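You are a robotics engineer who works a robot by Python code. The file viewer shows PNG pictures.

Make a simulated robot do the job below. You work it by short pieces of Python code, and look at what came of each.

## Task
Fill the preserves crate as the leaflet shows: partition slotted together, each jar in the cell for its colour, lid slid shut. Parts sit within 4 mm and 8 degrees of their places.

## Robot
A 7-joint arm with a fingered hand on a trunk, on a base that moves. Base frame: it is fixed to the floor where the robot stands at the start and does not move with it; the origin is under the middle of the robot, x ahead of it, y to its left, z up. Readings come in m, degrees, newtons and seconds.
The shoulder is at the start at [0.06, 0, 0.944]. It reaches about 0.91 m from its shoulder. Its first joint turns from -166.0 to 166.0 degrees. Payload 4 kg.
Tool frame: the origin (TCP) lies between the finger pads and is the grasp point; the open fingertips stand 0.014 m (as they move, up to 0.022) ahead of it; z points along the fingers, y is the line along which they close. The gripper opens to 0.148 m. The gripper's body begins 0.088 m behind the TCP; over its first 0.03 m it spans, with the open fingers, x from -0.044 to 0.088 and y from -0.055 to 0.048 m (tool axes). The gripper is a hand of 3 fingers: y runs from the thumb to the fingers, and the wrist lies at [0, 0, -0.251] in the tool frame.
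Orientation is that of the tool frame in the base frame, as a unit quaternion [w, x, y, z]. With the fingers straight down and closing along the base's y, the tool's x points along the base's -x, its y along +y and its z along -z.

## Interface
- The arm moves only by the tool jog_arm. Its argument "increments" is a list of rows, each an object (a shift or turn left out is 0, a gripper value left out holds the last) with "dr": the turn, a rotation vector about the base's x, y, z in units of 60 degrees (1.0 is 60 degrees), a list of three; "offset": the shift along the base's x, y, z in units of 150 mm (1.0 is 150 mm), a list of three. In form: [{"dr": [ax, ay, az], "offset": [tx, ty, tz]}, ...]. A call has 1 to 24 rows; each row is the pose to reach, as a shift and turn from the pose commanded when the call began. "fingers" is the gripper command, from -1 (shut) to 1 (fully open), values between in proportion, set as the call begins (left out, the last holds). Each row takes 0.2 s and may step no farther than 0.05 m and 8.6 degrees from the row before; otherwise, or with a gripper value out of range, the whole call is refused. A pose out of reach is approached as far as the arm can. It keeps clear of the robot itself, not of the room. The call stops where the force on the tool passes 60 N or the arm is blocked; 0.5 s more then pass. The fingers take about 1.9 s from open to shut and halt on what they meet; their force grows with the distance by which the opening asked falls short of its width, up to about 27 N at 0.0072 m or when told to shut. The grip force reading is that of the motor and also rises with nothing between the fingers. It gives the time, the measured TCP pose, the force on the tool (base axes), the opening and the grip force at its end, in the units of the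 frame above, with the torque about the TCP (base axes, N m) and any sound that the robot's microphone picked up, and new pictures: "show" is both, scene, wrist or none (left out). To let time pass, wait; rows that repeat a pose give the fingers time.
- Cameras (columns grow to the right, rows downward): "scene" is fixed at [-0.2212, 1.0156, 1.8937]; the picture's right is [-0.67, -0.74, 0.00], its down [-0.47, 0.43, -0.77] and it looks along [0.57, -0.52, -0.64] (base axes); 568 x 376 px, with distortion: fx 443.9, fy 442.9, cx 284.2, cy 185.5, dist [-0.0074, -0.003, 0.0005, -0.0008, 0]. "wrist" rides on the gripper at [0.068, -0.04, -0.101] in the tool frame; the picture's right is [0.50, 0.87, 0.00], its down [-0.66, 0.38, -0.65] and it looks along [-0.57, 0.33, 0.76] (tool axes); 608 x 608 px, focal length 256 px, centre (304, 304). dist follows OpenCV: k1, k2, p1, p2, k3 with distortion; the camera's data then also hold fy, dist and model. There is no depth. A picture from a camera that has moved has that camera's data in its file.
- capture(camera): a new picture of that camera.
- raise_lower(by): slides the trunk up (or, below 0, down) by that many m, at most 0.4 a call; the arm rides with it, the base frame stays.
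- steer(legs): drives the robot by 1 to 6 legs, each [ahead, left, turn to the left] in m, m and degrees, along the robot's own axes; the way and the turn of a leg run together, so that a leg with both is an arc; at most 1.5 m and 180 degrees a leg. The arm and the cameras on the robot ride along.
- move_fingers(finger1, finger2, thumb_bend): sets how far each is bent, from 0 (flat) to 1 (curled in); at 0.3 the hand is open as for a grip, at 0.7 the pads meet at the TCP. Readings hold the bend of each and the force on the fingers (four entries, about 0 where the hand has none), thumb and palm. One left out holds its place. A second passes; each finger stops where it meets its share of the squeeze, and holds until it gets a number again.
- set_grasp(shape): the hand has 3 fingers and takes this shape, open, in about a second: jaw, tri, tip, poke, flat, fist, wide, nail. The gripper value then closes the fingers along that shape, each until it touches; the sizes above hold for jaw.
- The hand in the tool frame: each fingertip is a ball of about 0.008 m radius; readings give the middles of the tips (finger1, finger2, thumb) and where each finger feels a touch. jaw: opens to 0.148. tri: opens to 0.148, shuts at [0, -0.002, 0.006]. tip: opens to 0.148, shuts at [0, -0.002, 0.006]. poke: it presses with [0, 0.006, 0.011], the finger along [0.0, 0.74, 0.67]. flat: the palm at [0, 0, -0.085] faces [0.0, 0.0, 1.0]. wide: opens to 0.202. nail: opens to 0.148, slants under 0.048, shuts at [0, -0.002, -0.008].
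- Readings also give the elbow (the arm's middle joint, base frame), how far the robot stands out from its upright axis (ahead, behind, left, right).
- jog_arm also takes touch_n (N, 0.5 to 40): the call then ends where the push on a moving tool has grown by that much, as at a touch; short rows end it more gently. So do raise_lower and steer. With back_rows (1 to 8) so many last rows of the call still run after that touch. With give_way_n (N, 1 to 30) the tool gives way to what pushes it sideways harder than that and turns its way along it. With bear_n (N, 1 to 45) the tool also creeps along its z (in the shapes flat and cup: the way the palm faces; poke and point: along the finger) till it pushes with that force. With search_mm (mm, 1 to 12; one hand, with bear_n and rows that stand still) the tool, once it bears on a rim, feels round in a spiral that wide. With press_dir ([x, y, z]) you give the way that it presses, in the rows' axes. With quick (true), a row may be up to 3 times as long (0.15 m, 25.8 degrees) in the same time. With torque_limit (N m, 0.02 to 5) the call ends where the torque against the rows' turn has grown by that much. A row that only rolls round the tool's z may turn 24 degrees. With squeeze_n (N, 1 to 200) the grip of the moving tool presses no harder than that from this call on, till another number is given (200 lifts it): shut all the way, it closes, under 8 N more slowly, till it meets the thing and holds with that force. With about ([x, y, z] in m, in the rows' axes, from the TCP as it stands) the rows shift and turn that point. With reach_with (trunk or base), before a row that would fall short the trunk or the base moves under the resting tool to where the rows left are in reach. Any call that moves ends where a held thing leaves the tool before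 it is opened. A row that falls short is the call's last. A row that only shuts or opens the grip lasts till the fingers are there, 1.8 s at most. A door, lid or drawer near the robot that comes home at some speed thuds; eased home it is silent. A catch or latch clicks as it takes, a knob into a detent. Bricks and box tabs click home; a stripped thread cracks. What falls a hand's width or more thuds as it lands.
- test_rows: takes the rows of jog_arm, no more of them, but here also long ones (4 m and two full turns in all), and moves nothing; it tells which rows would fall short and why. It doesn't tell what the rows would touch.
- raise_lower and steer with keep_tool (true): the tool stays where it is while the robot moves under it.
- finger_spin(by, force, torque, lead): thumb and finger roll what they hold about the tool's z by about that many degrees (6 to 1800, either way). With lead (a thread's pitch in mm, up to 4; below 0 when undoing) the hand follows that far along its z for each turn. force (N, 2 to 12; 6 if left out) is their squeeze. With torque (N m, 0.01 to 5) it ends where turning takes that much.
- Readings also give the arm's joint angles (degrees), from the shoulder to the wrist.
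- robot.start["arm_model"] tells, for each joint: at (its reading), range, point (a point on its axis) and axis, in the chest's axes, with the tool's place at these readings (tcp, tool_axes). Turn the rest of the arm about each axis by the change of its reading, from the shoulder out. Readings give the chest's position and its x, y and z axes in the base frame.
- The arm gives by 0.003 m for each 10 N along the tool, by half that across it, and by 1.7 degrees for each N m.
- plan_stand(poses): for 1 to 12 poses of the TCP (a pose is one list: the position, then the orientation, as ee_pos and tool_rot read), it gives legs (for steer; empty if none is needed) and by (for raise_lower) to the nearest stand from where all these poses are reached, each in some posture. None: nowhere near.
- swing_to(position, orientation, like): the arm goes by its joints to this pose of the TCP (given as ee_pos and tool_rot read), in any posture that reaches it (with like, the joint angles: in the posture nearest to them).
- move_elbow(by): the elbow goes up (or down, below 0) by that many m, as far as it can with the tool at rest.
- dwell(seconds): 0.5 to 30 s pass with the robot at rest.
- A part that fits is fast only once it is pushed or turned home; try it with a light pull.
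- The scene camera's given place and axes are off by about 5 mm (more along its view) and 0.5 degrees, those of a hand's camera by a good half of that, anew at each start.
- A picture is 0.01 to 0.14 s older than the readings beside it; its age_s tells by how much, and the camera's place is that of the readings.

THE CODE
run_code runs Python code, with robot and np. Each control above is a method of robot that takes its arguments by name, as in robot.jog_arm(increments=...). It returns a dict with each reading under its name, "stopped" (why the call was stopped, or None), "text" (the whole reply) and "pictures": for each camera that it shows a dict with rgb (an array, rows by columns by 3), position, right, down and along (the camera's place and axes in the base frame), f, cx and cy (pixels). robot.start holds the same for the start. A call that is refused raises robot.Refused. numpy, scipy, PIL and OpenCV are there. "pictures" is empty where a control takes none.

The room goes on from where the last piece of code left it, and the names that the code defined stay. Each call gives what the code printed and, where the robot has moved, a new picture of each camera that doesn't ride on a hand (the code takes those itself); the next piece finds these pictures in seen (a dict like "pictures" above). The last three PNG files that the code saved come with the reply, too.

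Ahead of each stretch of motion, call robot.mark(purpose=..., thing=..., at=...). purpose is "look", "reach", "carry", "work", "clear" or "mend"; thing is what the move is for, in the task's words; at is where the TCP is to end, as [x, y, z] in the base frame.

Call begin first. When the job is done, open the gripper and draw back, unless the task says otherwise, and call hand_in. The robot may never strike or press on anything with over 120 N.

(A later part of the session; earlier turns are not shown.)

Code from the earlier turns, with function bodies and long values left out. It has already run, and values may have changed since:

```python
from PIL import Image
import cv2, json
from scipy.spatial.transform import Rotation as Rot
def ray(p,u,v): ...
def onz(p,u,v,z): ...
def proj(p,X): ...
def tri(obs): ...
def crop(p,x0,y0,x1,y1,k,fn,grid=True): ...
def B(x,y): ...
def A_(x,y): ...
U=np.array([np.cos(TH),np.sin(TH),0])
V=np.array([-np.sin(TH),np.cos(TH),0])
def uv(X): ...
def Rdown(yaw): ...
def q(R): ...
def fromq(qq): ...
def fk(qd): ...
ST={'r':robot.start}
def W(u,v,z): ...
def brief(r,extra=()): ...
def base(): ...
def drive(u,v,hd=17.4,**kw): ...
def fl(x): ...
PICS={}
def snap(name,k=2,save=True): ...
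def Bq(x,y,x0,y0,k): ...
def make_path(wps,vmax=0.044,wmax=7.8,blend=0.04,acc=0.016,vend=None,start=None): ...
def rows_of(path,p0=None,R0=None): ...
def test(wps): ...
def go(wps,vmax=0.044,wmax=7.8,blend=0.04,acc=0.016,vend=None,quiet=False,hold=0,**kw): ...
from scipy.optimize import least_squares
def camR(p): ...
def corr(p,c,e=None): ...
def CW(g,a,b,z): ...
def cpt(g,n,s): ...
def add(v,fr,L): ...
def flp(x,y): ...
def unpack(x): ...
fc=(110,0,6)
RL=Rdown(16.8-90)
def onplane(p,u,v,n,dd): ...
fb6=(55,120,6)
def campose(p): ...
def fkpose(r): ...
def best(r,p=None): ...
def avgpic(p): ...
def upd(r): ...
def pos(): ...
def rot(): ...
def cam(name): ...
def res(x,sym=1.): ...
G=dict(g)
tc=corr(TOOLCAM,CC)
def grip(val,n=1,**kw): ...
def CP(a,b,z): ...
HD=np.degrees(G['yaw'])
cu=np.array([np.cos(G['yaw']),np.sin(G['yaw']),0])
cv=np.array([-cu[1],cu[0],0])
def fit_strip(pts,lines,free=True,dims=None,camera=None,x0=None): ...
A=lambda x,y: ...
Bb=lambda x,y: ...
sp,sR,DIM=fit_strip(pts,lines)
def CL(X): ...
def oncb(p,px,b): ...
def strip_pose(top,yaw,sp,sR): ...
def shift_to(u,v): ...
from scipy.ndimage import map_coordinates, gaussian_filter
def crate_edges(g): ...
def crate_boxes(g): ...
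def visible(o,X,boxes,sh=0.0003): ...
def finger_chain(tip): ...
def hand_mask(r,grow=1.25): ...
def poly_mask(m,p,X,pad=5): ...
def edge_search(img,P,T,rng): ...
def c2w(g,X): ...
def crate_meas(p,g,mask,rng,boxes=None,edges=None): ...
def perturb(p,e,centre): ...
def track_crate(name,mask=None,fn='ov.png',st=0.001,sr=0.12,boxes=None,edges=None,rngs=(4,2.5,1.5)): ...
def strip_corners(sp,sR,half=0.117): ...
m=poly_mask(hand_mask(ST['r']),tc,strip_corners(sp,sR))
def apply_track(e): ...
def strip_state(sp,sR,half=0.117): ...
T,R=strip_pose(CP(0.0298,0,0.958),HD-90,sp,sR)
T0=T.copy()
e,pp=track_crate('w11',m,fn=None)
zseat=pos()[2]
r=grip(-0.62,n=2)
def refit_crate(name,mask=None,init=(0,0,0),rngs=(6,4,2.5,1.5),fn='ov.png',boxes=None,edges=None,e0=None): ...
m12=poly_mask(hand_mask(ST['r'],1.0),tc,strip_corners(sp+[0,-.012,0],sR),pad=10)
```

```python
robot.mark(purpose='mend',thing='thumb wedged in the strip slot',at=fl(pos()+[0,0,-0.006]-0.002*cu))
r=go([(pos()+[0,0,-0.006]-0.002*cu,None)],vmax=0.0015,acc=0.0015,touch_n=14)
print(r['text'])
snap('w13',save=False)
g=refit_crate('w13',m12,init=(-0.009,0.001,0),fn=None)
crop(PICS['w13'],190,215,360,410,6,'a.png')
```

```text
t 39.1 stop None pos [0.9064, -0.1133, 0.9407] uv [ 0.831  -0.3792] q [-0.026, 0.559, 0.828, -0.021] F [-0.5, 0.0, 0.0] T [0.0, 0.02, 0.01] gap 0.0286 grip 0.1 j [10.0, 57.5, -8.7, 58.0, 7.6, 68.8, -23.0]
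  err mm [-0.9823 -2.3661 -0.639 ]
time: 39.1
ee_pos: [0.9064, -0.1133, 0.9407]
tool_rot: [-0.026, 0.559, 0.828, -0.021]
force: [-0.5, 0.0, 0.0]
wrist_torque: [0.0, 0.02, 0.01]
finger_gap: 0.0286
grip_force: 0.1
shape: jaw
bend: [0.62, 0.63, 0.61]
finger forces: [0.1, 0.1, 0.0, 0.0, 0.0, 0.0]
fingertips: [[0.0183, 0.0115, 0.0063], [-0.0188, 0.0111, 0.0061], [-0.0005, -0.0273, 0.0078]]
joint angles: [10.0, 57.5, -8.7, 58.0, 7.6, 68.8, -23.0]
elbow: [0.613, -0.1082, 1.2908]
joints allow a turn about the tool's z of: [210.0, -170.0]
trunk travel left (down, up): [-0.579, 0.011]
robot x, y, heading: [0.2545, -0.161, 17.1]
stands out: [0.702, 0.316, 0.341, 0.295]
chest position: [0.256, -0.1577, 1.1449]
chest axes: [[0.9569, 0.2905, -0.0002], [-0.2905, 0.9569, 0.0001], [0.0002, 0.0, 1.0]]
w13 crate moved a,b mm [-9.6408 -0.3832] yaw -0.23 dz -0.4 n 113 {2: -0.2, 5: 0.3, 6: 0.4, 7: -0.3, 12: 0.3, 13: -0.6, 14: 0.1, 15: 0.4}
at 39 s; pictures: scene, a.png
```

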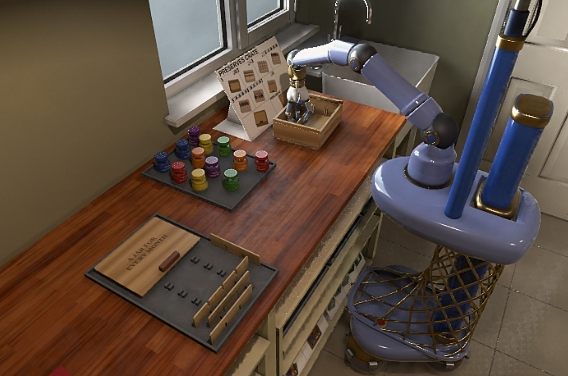

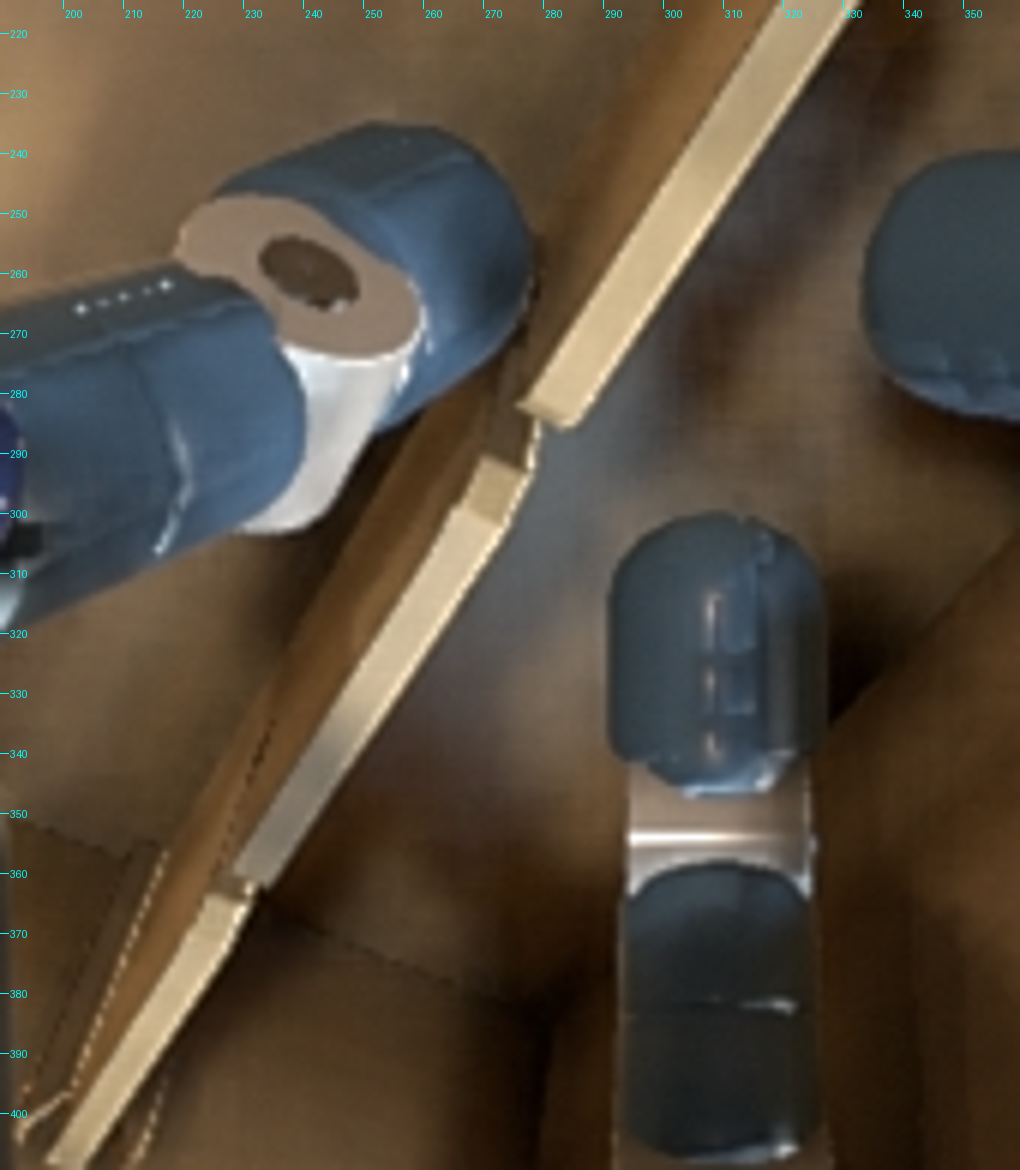

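```python
def setG(g):
    global G,HD,cu,cv
    G=dict(g); HD=np.degrees(G['yaw']); cu=np.array([np.cos(G['yaw']),np.sin(G['yaw']),0]); cv=np.array([-cu[1],cu[0],0])
setG(g)
robot.mark(purpose='clear',thing='long partition strip',at=fl(CP(0.0,0.03,1.06)))
P=pos()
r=go([(P-0.006*cu+[0,0,0.006],None),(P-0.008*cu+[0,0,0.06],None),(CP(-0.01,0.03,1.06),RL)],vmax=0.03,acc=0.007,blend=0.02)
print(r['finger forces'])
snap('w14')
SB=[np.array([(0.028,-.117,.91),(0.032,.117,.959)])]
g=refit_crate('w14',fn=None,boxes=np.array(SB),rngs=(4,2.5,1.5))
```

```text
t 41.4 stop None pos [0.8438, -0.1042, 1.0597] uv [ 0.774  -0.3518] q [0.001, 0.597, 0.802, 0.0] F [0.3, -0.5, -0.6] T [-0.01, 0.01, -0.03] gap 0.0278 grip 0.1 j [6.1, 34.7, -10.6, 78.3, 6.5, 67.4, -17.0]
  err mm [ 0.9781  0.4595 -0.2298]
[0.0, 0.0, 0.1, 0.1, 0.1, 0.1]
w14 crate moved a,b mm [ 0.5487 -0.0267] yaw 0.14 dz -0.7 n 331 {0: -0.6, 1: 0.5, 2: -0.0, 5: 0.0, 6: 0.1, 10: -0.2, 11: 0.3, 12: 0.1, 13: -0.3, 14: 0.1, 15: -0.0}
at 41 s; pictures: scene, w14.png
```

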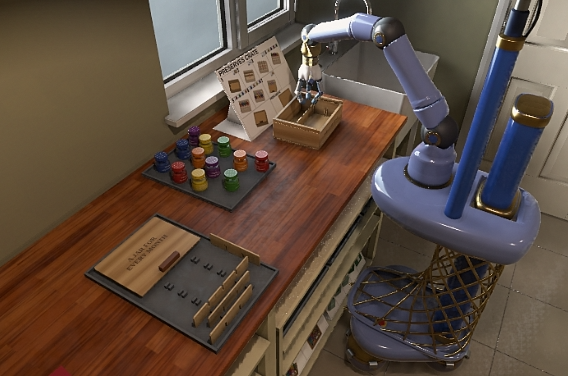

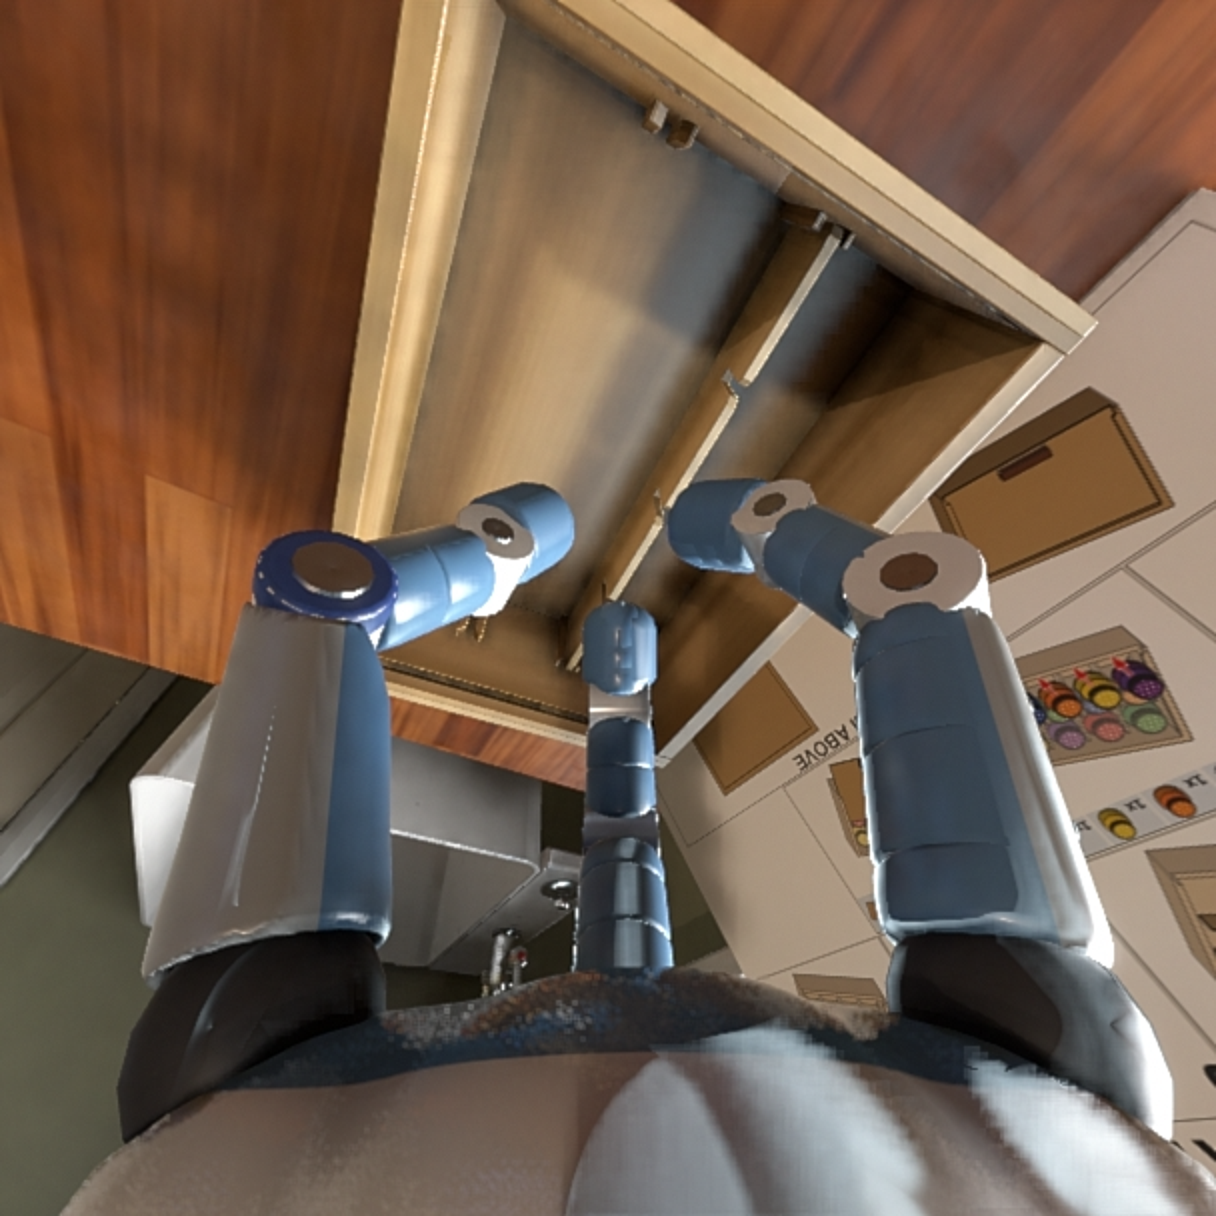

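```python
setG(g)
p5=cam('w5');p6=cam('w6')
print([uv(onz(p5,*Bq(*a,*fc),.953)) for a in [(891,343),(853,463),(700,922),(672,997),(563,1328)]],[uv(onz(p6,*Bq(*a,*fb6),.953)) for a in [(441,168),(423,307),(376,790),(367,871)]])
gL2=W(0.5963+0.0055,0.454,0.946)
robot.mark(purpose='reach',thing='second long partition strip',at=fl(gL2))
r=drive(0.197,-0.035,hd=17.0)
H_=gL2+[0,0,0.035]
print(test([(W(0.66,0.1,1.06),RL),(H_,RL)]))
r=go([(W(0.68,0.12,1.06),RL),(gL2+[0,0,0.09]-0.03*V,RL),(H_,RL)],blend=0.12,vmax=0.048,fingers=-0.725)
print(r['fingertips'])
snap('w15')
```

```text
[array([0.5972, 0.5419]), array([0.5973, 0.5313]), array([0.5968, 0.4817]), array([0.5964, 0.4718]), array([0.5961, 0.4209])] [array([0.5964, 0.482 ]), array([0.596 , 0.4708]), array([0.5957, 0.4211]), array([0.5956, 0.4104])]
base [0.1986, 0.0253, 16.9] [ 0.1972 -0.0348] [0.1986, 0.0258, 1.1439] None
every row is in reach
fingertips at the last pose, as now bent (base frame): [[0.444, 0.636, 0.976], [0.454, 0.601, 0.976], [0.418, 0.608, 0.976]]
t 47.1 stop None pos [0.4382, 0.6142, 0.982] uv [0.6018 0.4551] q [0.0, 0.597, 0.802, 0.0] F [0.9, 0.0, 0.8] T [0.03, 0.0, -0.01] gap 0.0211 grip 0.0 j [-54.4, 51.7, 2.0, 61.1, -1.8, 67.3, 56.6]
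  err mm [-0.4975  0.6221  0.895 ]
[[0.0158, 0.0087, 0.0057], [-0.0147, 0.0093, 0.0055], [-0.0006, -0.0182, 0.0056]]
at 47 s; pictures: scene, w15.png
```

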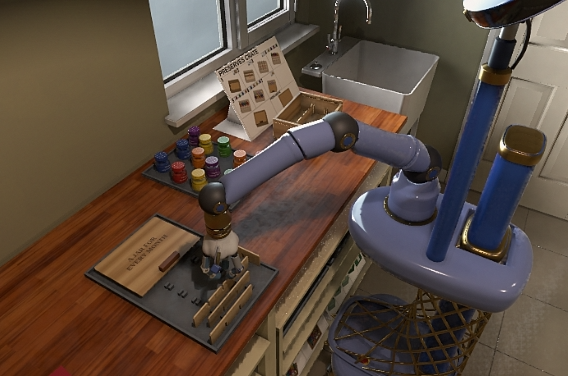

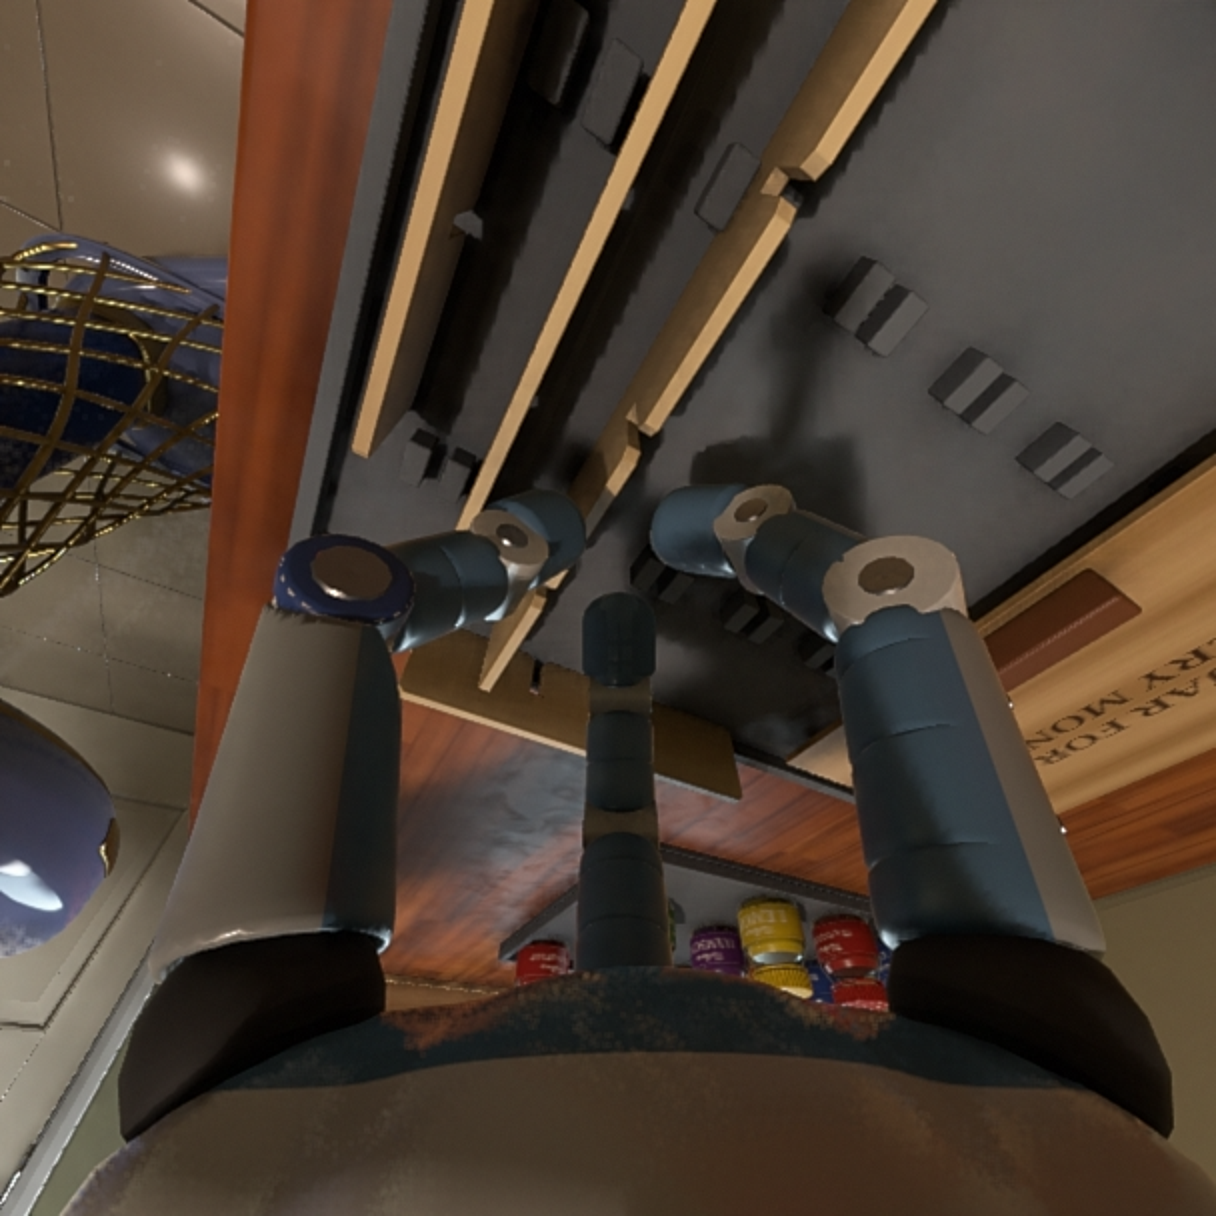

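```python
def top_line(p,a,b,z=.953,n=12,rng=9):
    # centre of the bright top face between two rough pixel points
    a=np.array(a,float);b=np.array(b,float); t=(b-a)/np.linalg.norm(b-a); N=np.array([-t[1],t[0]]); img=p['rgb'].astype(float).sum(2); out=[]
    s=np.arange(-rng,rng,.1)
    for f in np.linspace(0,1,n):
        P=a+f*(b-a); Q=P+s[:,None]*N; v=map_coordinates(img,[Q[:,1],Q[:,0]],order=1); g_=np.gradient(gaussian_filter(v,4)); mid=len(s)//2
        i=g_[:mid].argmax(); j=mid+g_[mid:].argmin()
        A_,B_=uv(onz(p,*(P+s[i]*N),z)),uv(onz(p,*(P+s[j]*N),z)); out.append(np.r_[(A_+B_)/2,np.linalg.norm(A_-B_)])
    return np.array(out)
def h2(x,y): return (x/2-.5,y/2-.5)
p=cam('w15')
for n,a,b in [('L2',h2(912,20),h2(822,150)),('L2',h2(772,236),h2(658,415)),('L2',h2(530,615),h2(491,678)),('S1',h2(690,20),h2(478,500)),('S2',h2(473,20),h2(365,440))]:
    o=top_line(p,a,b,n=5); print(n,o.T)
print([uv(onz(p,*h2(*a),.953)) for a in [(815,160),(782,220),(651,425),(630,450),(487,688),(362,452)]],uv(pos()))
```

```text
L2 [[0.5974 0.5974 0.5973 0.5973 0.5973]
 [0.5622 0.5578 0.553  0.548  0.5427]
 [0.0043 0.0042 0.0043 0.0042 0.0042]]
L2 [[0.597  0.5969 0.5967 0.5966 0.5965]
 [0.5277 0.5185 0.5084 0.4972 0.4848]
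 [0.0042 0.0042 0.0042 0.0042 0.0042]]
L2 [[0.5955 0.5954 0.5953 0.5951 0.5951]
 [0.4056 0.3971 0.3881 0.3785 0.3684]
 [0.0043 0.0043 0.0043 0.0043 0.0042]]
S1 [[0.5651 0.565  0.5648 0.5645 0.5641]
 [0.5439 0.5266 0.5049 0.4768 0.4392]
 [0.0043 0.0044 0.0042 0.0044 0.0043]]
S2 [[0.5328 0.5325 0.5324 0.5321 0.5317]
 [0.526  0.511  0.4928 0.4702 0.4414]
 [0.0044 0.0044 0.0044 0.0041 0.0044]]
[array([0.5961, 0.5409]), array([0.5969, 0.5307]), array([0.5961, 0.4817]), array([0.5948, 0.4733]), array([0.5955, 0.3622]), array([0.5322, 0.4377])] [0.6015 0.4547]
at 47 s; pictures: none, as the robot has not moved
```

```python
gL2=W(0.6021,0.454,0.946)
r=go([(gL2,RL)],vmax=0.012,acc=0.006); print(r['finger forces'])
if not r['stopped'] and max(r['finger forces'])<1:
    r=go([(pos()-0.0022*U,None)],vmax=0.001,acc=0.001,hold=4,fingers=-1,squeeze_n=10); print(r['text'])
snap('w16')
```

```text
t 48.6 stop None pos [0.4392, 0.6147, 0.9456] uv [0.6029 0.4552] q [0.0, 0.597, 0.802, 0.001] F [0.1, 0.1, 0.5] T [0.0, -0.02, 0.0] gap 0.0211 grip 0.0 j [-54.3, 54.3, 1.9, 62.9, -1.9, 62.9, 56.5]
  err mm [ 0.4725  0.9433 -0.5093]
[0.1, 0.0, 0.0, 0.1, 0.1, 0.0]
t 50.7 stop None pos [0.4369, 0.6131, 0.9446] uv [0.6002 0.4544] q [0.001, 0.597, 0.802, 0.0] F [0.0, -0.1, 0.1] T [-0.01, -0.01, 0.0] gap 0.0037 grip 10.2 j [-54.4, 53.8, 1.9, 63.7, -1.9, 62.5, 56.7]
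  err mm [ 0.2433 -1.437  -0.1605]
time: 50.7
ee_pos: [0.4369, 0.6131, 0.9446]
tool_rot: [0.001, 0.597, 0.802, 0.0]
force: [0.0, -0.1, 0.1]
mean force: [0.24, 0.0, 0.0]
wrist_torque: [-0.01, -0.01, 0.0]
finger_gap: 0.0037
grip_force: 10.2
shape: jaw
bend: [0.71, 0.71, 0.68]
finger forces: [0.0, 0.0, 0.1, 0.1, 9.9, 0.0]
fingertips: [[0.0051, 0.0039, 0.0061], [-0.0056, 0.0043, 0.0051], [0.0001, -0.011, 0.0069]]
touch: [-, -, [-0.0003, -0.0064, 0.0069]]
joint angles: [-54.4, 53.8, 1.9, 63.7, -1.9, 62.5, 56.7]
elbow: [0.3509, 0.3217, 1.3131]
joints allow a turn about the tool's z of: [130.0, -250.0]
trunk travel left (down, up): [-0.579, 0.011]
robot x, y, heading: [0.1987, 0.025, 16.9]
stands out: [0.451, 0.316, 0.586, 0.312]
chest position: [0.1984, 0.0263, 1.1439]
chest axes: [[0.9568, 0.2907, -0.0001], [-0.2907, 0.9568, -0.0002], [0.0, 0.0002, 1.0]]
at 51 s; pictures: scene, w16.png
```

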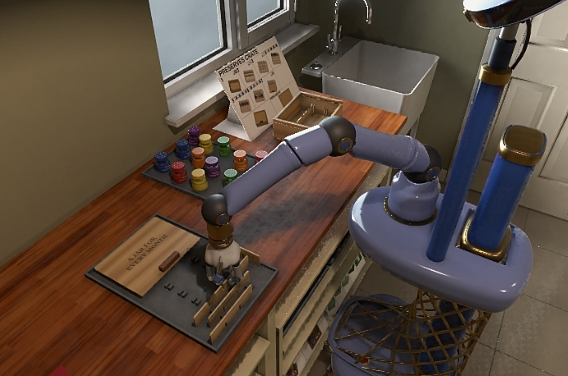

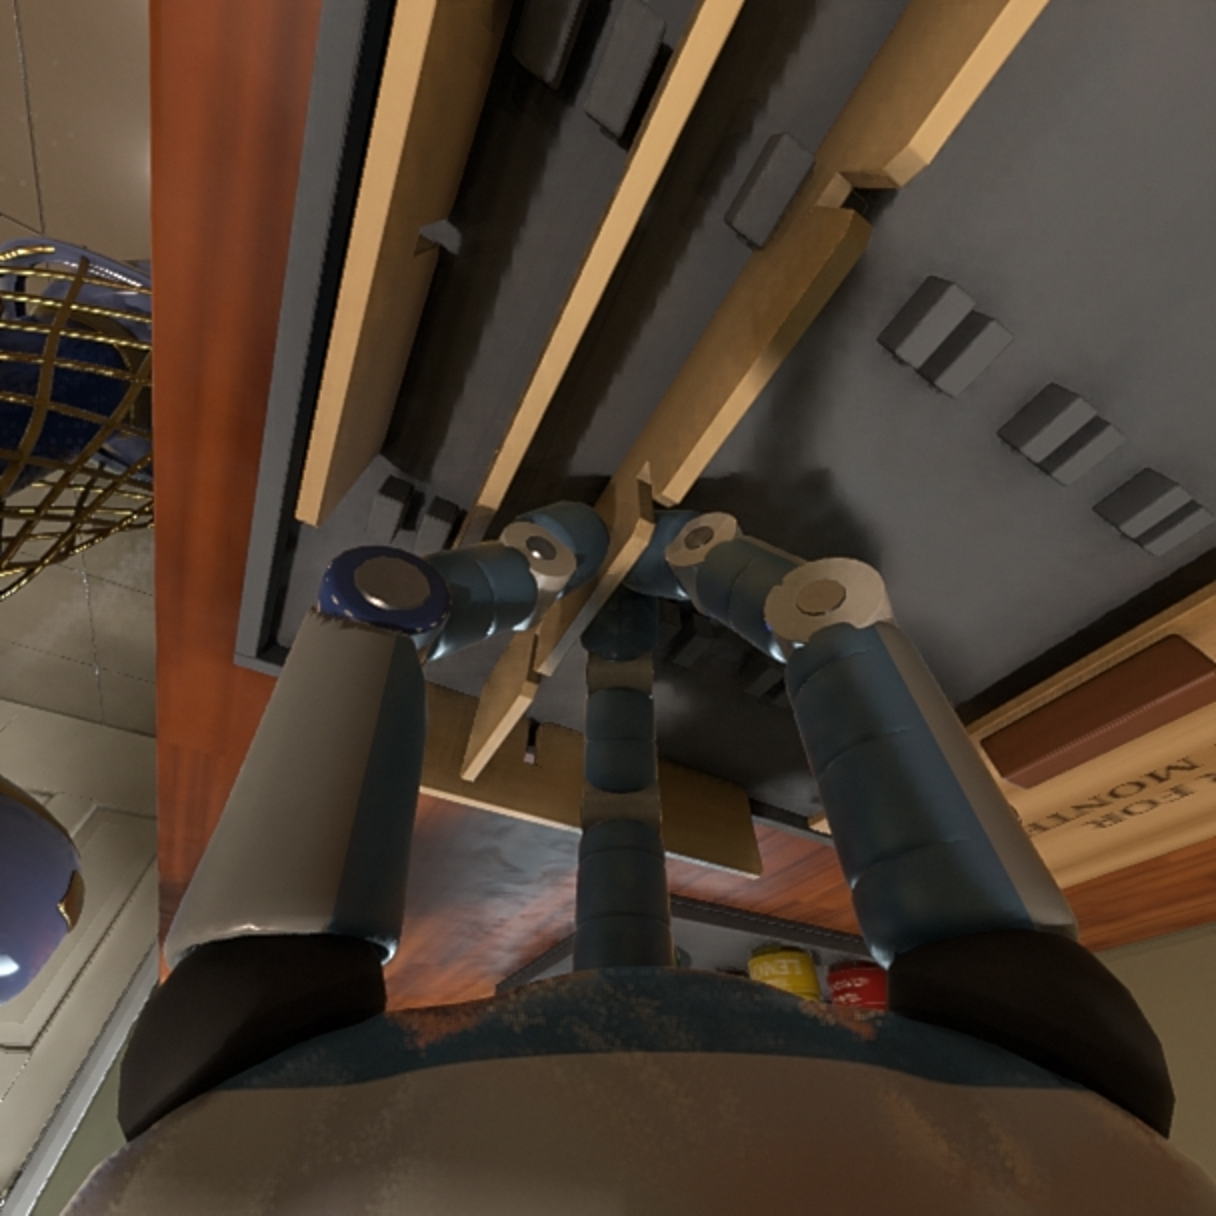

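```python
robot.mark(purpose='carry',thing='second long partition strip',at=fl(CP(-0.026,-0.022,0.951)))
r=go([(pos()+[0,0,0.06],RL)],vmax=0.025,acc=0.007); print(r['fingertips'],r['finger forces'],r.get('touch'))
snap('w17')
```

```text
t 52.2 stop None pos [0.4358, 0.6131, 1.0053] uv [0.5992 0.4547] q [0.001, 0.593, 0.805, 0.001] F [-0.3, -0.1, -0.5] T [0.02, 0.0, -0.01] gap 0.0037 grip 9.8 j [-54.4, 49.9, 2.1, 60.2, -1.8, 69.8, 56.2]
  err mm [-0.608   1.32   -0.0363]
[[0.0051, 0.0039, 0.0061], [-0.0056, 0.0043, 0.0051], [0.0001, -0.011, 0.0069]] [0.1, 0.0, 0.0, 0.0, 9.7, 0.1] [None, None, [0.0004, -0.0054, 0.0057]]
at 52 s; pictures: scene, w17.png
```

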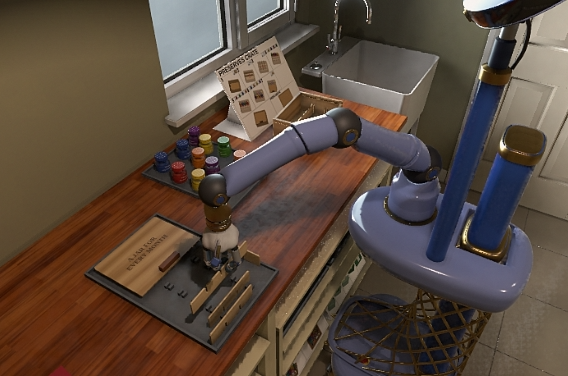

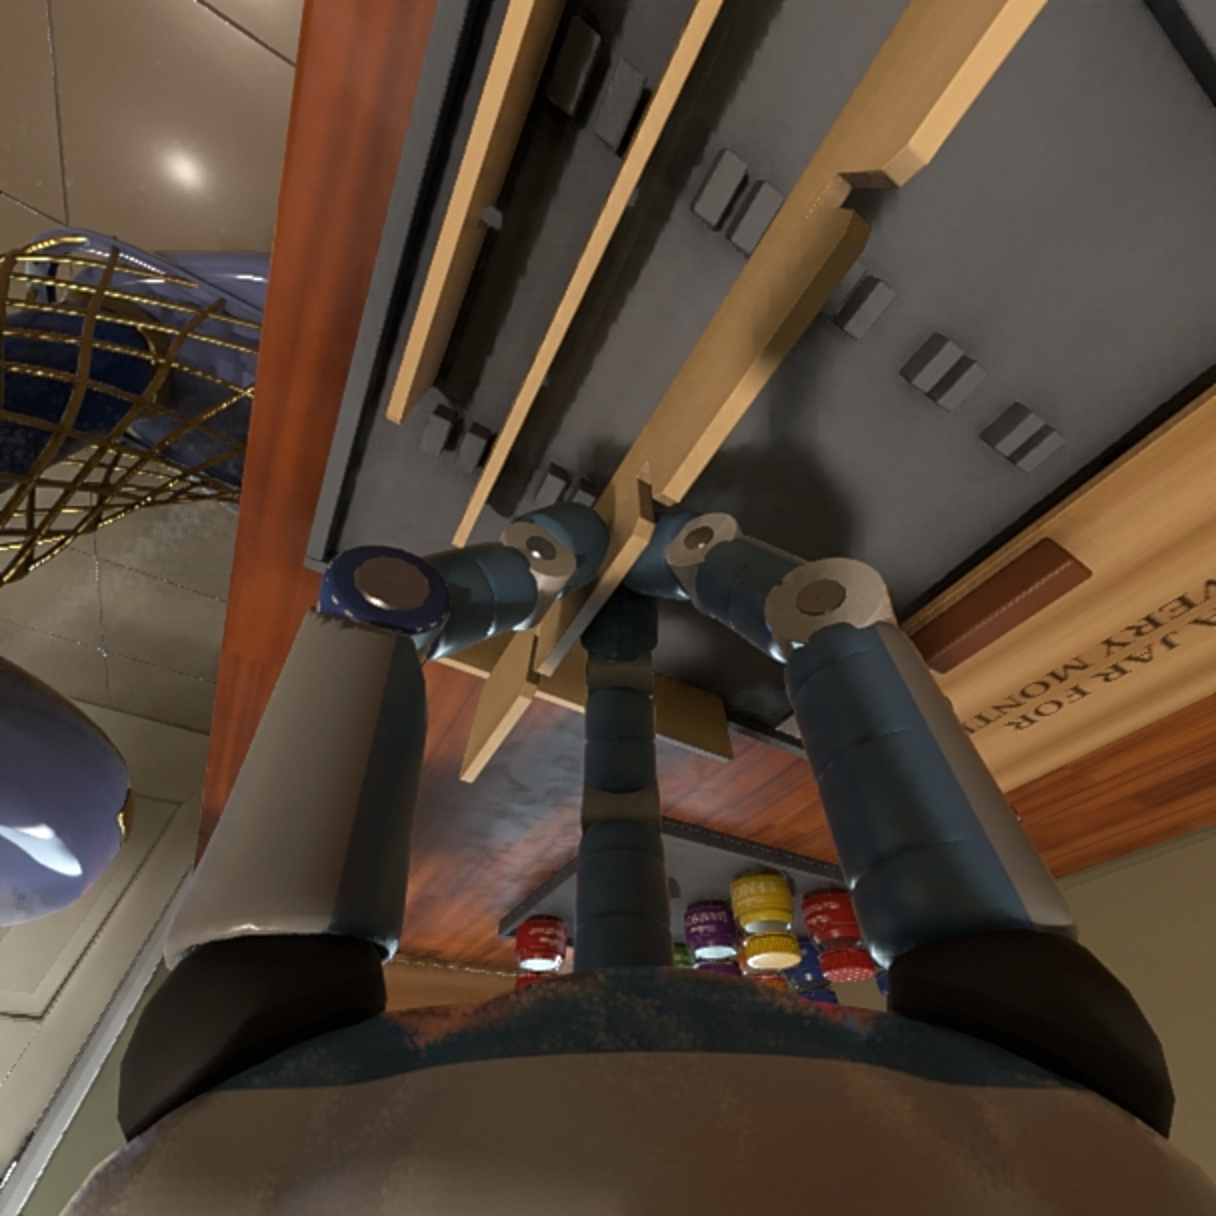

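```python
crop(PICS['w17'],360,0,540,170,7,'a.png')
crop(PICS['w17'],220,205,370,400,7,'b.png')
```

```text
at 52 s; pictures: a.png, b.png
```

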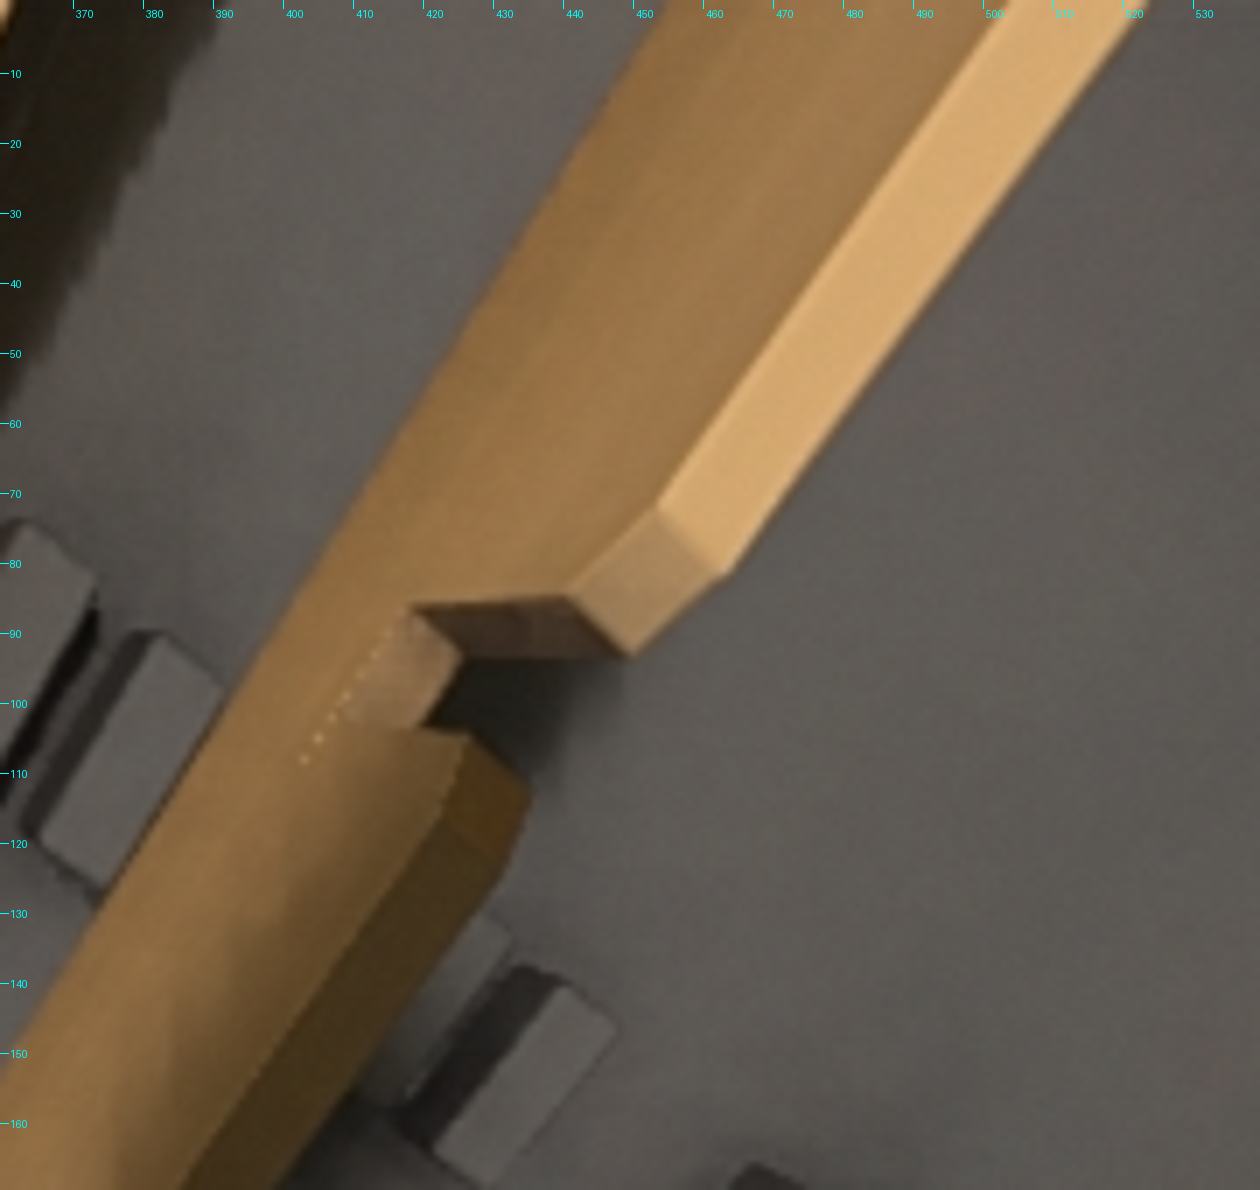

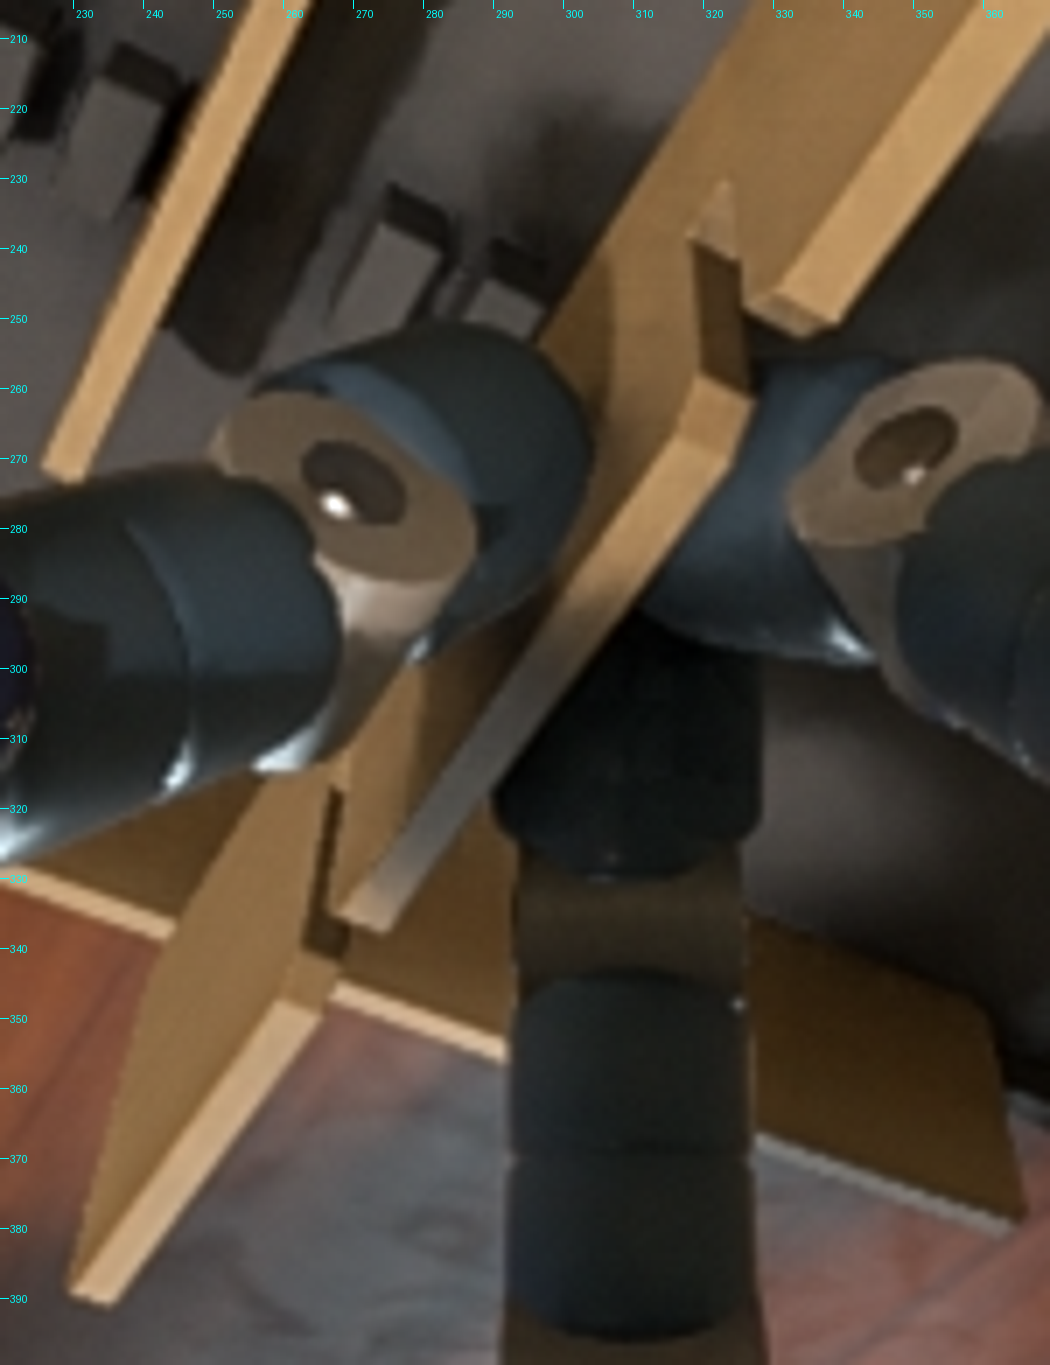

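```python
A=lambda x,y:np.array(Bq(x,y,360,0,7)); Bb=lambda x,y:np.array(Bq(x,y,220,205,7))
pts=[('p+e,-t,0',A(655,507)),('p+e,t,0',A(724,574)),('p+s,-t,ch',A(566,595)),('p+s,t,ch',A(631,658)),('p+s,-t,sd',A(408,606)),('p+s,t,sd',A(463,657)),('p-s,-t,ch',A(463,733)),('p-s,t,ch',A(533,793)),('p-e,-t,0',A(438,822)),('p-e,t,0',A(503,877)),
 ('e,-t,0',Bb(781,286)),('e,t,0',Bb(838,320)),('-s,-t,ch',Bb(703,372)),('-s,t,ch',Bb(755,402)),('-e,-t,0',Bb(676,433)),('-e,t,0',Bb(732,460)),('-s,-t,sd',Bb(690,237)),
 ('-p+e,-t,0',Bb(337,912)),('-p+e,t,0',Bb(387,933)),('-p-e,-t,0',Bb(281,997)),('-p-e,t,0',Bb(325,1016)),('-L,-t,0',Bb(70,1294)),('-L,t,0',Bb(112,1307))]
lines=[('-t,0',A(1012,0)),('t,0',A(1152,0)),('-t,H',A(672,0)),('-t,H',A(300,583)),('-t,H',A(0,1080)),('-t,H',Bb(752,0)),('-t,H',Bb(560,310)),('-t,H',Bb(215,860))]
sp,sR,DIM2=fit_strip(pts,lines,dims=DIM,x0=[.022,-.003,-.008,0,0,0])
T,R=strip_pose(CP(-0.030,0,1.05),HD-90,sp,sR)
print(test([(T,R)]))
if np.degrees(sR.magnitude())<6:
    r=go([(pos()+[0,0,0.055]-0.06*V,RL),(W(0.68,0.05,1.06),RL),(T+[0,0,0.02]+0.05*cv,R),(T,R)],blend=0.1,vmax=0.046)
    snap('w18',save=False)
    m=poly_mask(hand_mask(ST['r'],1.0),tc,strip_corners(sp,sR))
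    e,pp=track_crate('w18',m,boxes=np.array(SB)); apply_track(e); strip_state(sp,sR)
```

```text
pos mm [22.2872 -4.4651 -9.5745] rot [-0.8748 -1.0822  0.1706] sd [0.0513 0.0577 0.1164] [0.4015 0.1534 0.066 ] {'t': np.float64(0.002), 'e': np.float64(0.0057), 's': np.float64(0.0027), 'ch': np.float64(0.0029), 'H': np.float64(0.0427), 'sd': np.float64(0.022), 'L': np.float64(0.114)} rms 0.25086012713786876 0.7417019688375746
every row is in reach
fingertips at the last pose, as now bent (base frame): [[0.851, -0.152, 1.035], [0.855, -0.163, 1.035], [0.839, -0.162, 1.034]]
t 57.3 stop None pos [0.8491, -0.1586, 1.0396] uv [ 0.7628 -0.4053] q [-0.015, 0.566, 0.825, -0.001] F [-0.5, -0.1, -0.2] T [-0.04, -0.01, 0.01] gap 0.0037 grip 10.2 j [32.1, 59.6, -12.2, 36.0, 10.7, 86.7, -43.5]
  err mm [-0.1851 -0.5628  0.2159]
w18 hand is off from reading by (a,b,z) mm [ 0.65 -0.47 -0.36] deg [-0.14 -0.14  0.01] n 248 res {1: -0.1, 2: 0.1, 5: 0.2, 6: -0.2, 7: -0.3, 10: -0.4, 11: 0.5, 12: 0.2, 13: -0.3, 14: 0.1, 15: 0.2}
  end 0.117 top [-0.0286  0.1161  1.05  ] bottom [-0.0287  0.1161  1.0056]
  end -0.117 top [-0.0305 -0.1179  1.0498] bottom [-0.0305 -0.1179  1.0054]
at 57 s; pictures: scene, ov.png
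```

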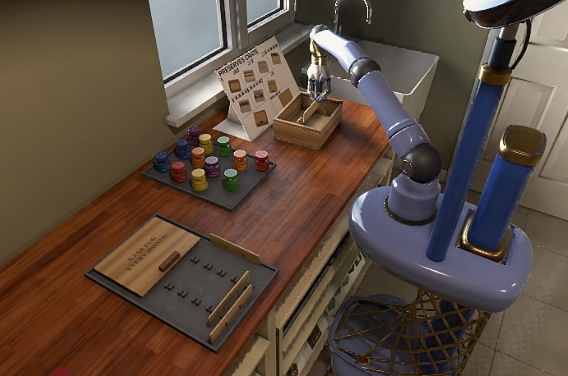

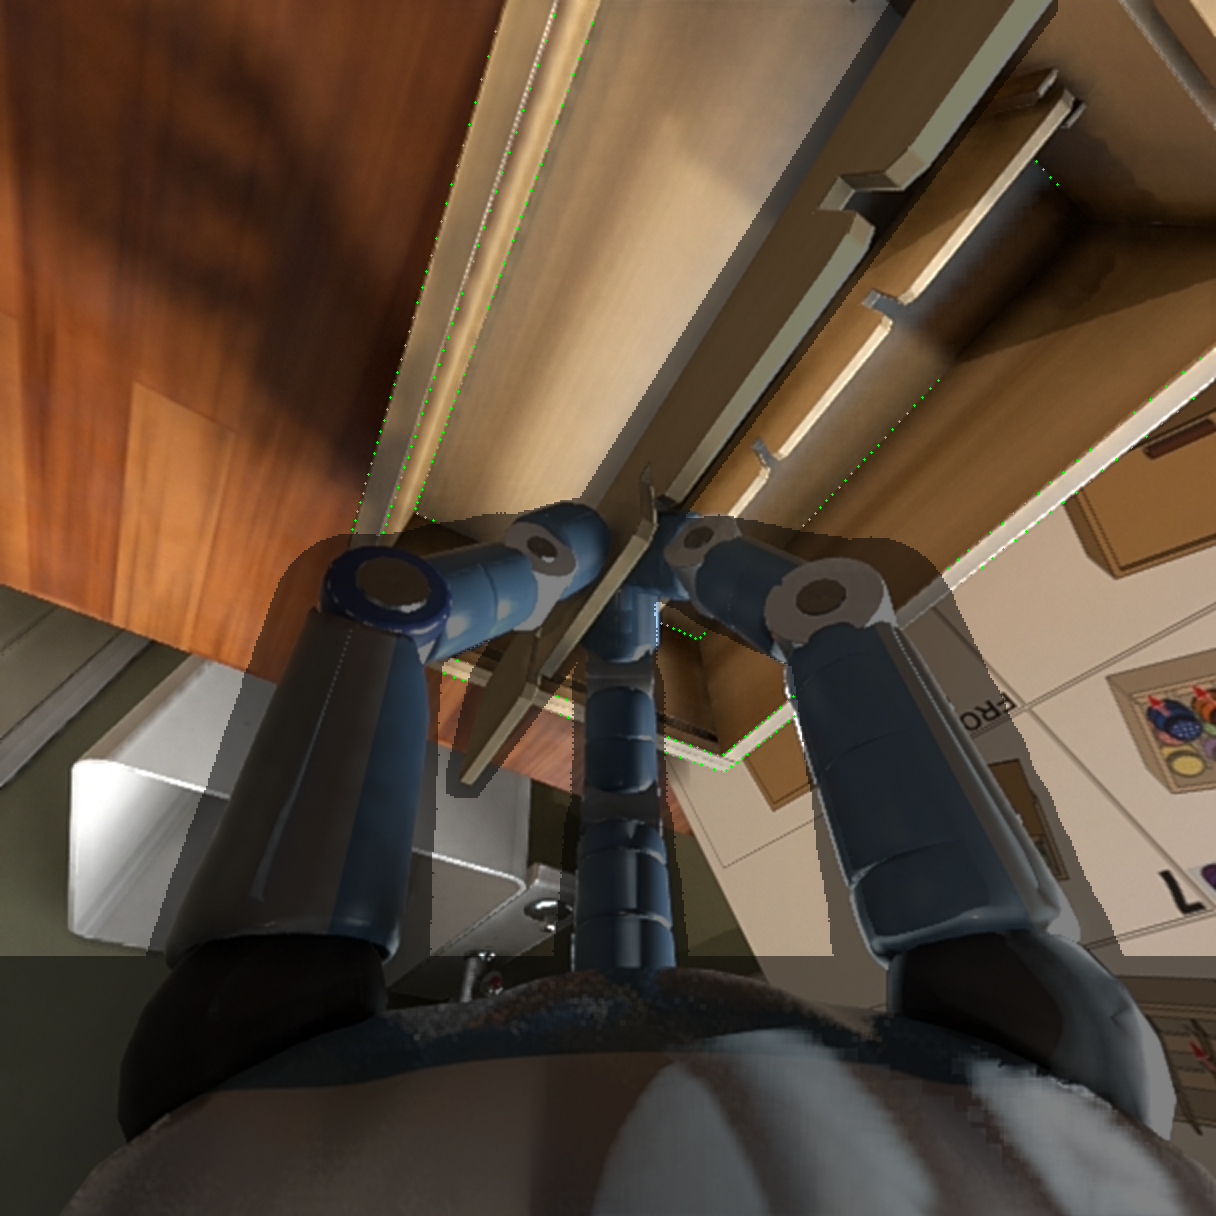

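```python
sR=Rot.from_rotvec(sR.as_rotvec()*[1,0.5,1])
T,R=strip_pose(CP(-0.030,0,0.955),HD-90,sp,sR)
T0=T.copy(); T0[2]=pos()[2]-0.003
r=go([(T0,R),(T,R)],vmax=0.005,acc=0.005,blend=0.001,touch_n=4)
print(r['finger forces'],r.get('touch'))
snap('w19')
e,pp=track_crate('w19',m,fn=None,boxes=np.array(SB)); apply_track(e); strip_state(sp,sR)
```

```text
t 60.7 stop stopped in row 14: the force on the tool changed by as much as was asked; the commanded pose now lies on the row's line, as far along as the tool got pos [0.8491, -0.1572, 0.9813] uv [ 0.7632 -0.4039] q [-0.01, 0.562, 0.827, -0.002] F [-0.3, -0.3, 0.2] T [-0.02, 0.02, 0.02] gap 0.0037 grip 10.1 j [31.2, 60.3, -11.7, 45.2, 10.4, 76.4, -44.5]
  err mm [ 0.3451  0.7852 36.3569]
[0.1, 0.1, 0.1, 0.0, 9.7, 0.0] [None, None, [-0.0007, -0.0056, 0.006]]
w19 hand is off from reading by (a,b,z) mm [ 0.56 -0.14 -0.3 ] deg [-0.23 -0.1  -0.27] n 198 res {2: 1.0, 5: 0.1, 6: -0.1, 7: 0.3, 10: -0.5, 11: 0.5, 12: 0.2, 13: -0.4, 14: 0.7, 15: 0.2}
  end 0.117 top [-0.0285  0.1175  0.991 ] bottom [-0.0284  0.1175  0.9466]
  end -0.117 top [-0.0291 -0.1165  0.9911] bottom [-0.029  -0.1165  0.9467]
at 61 s; pictures: scene, w19.png
```

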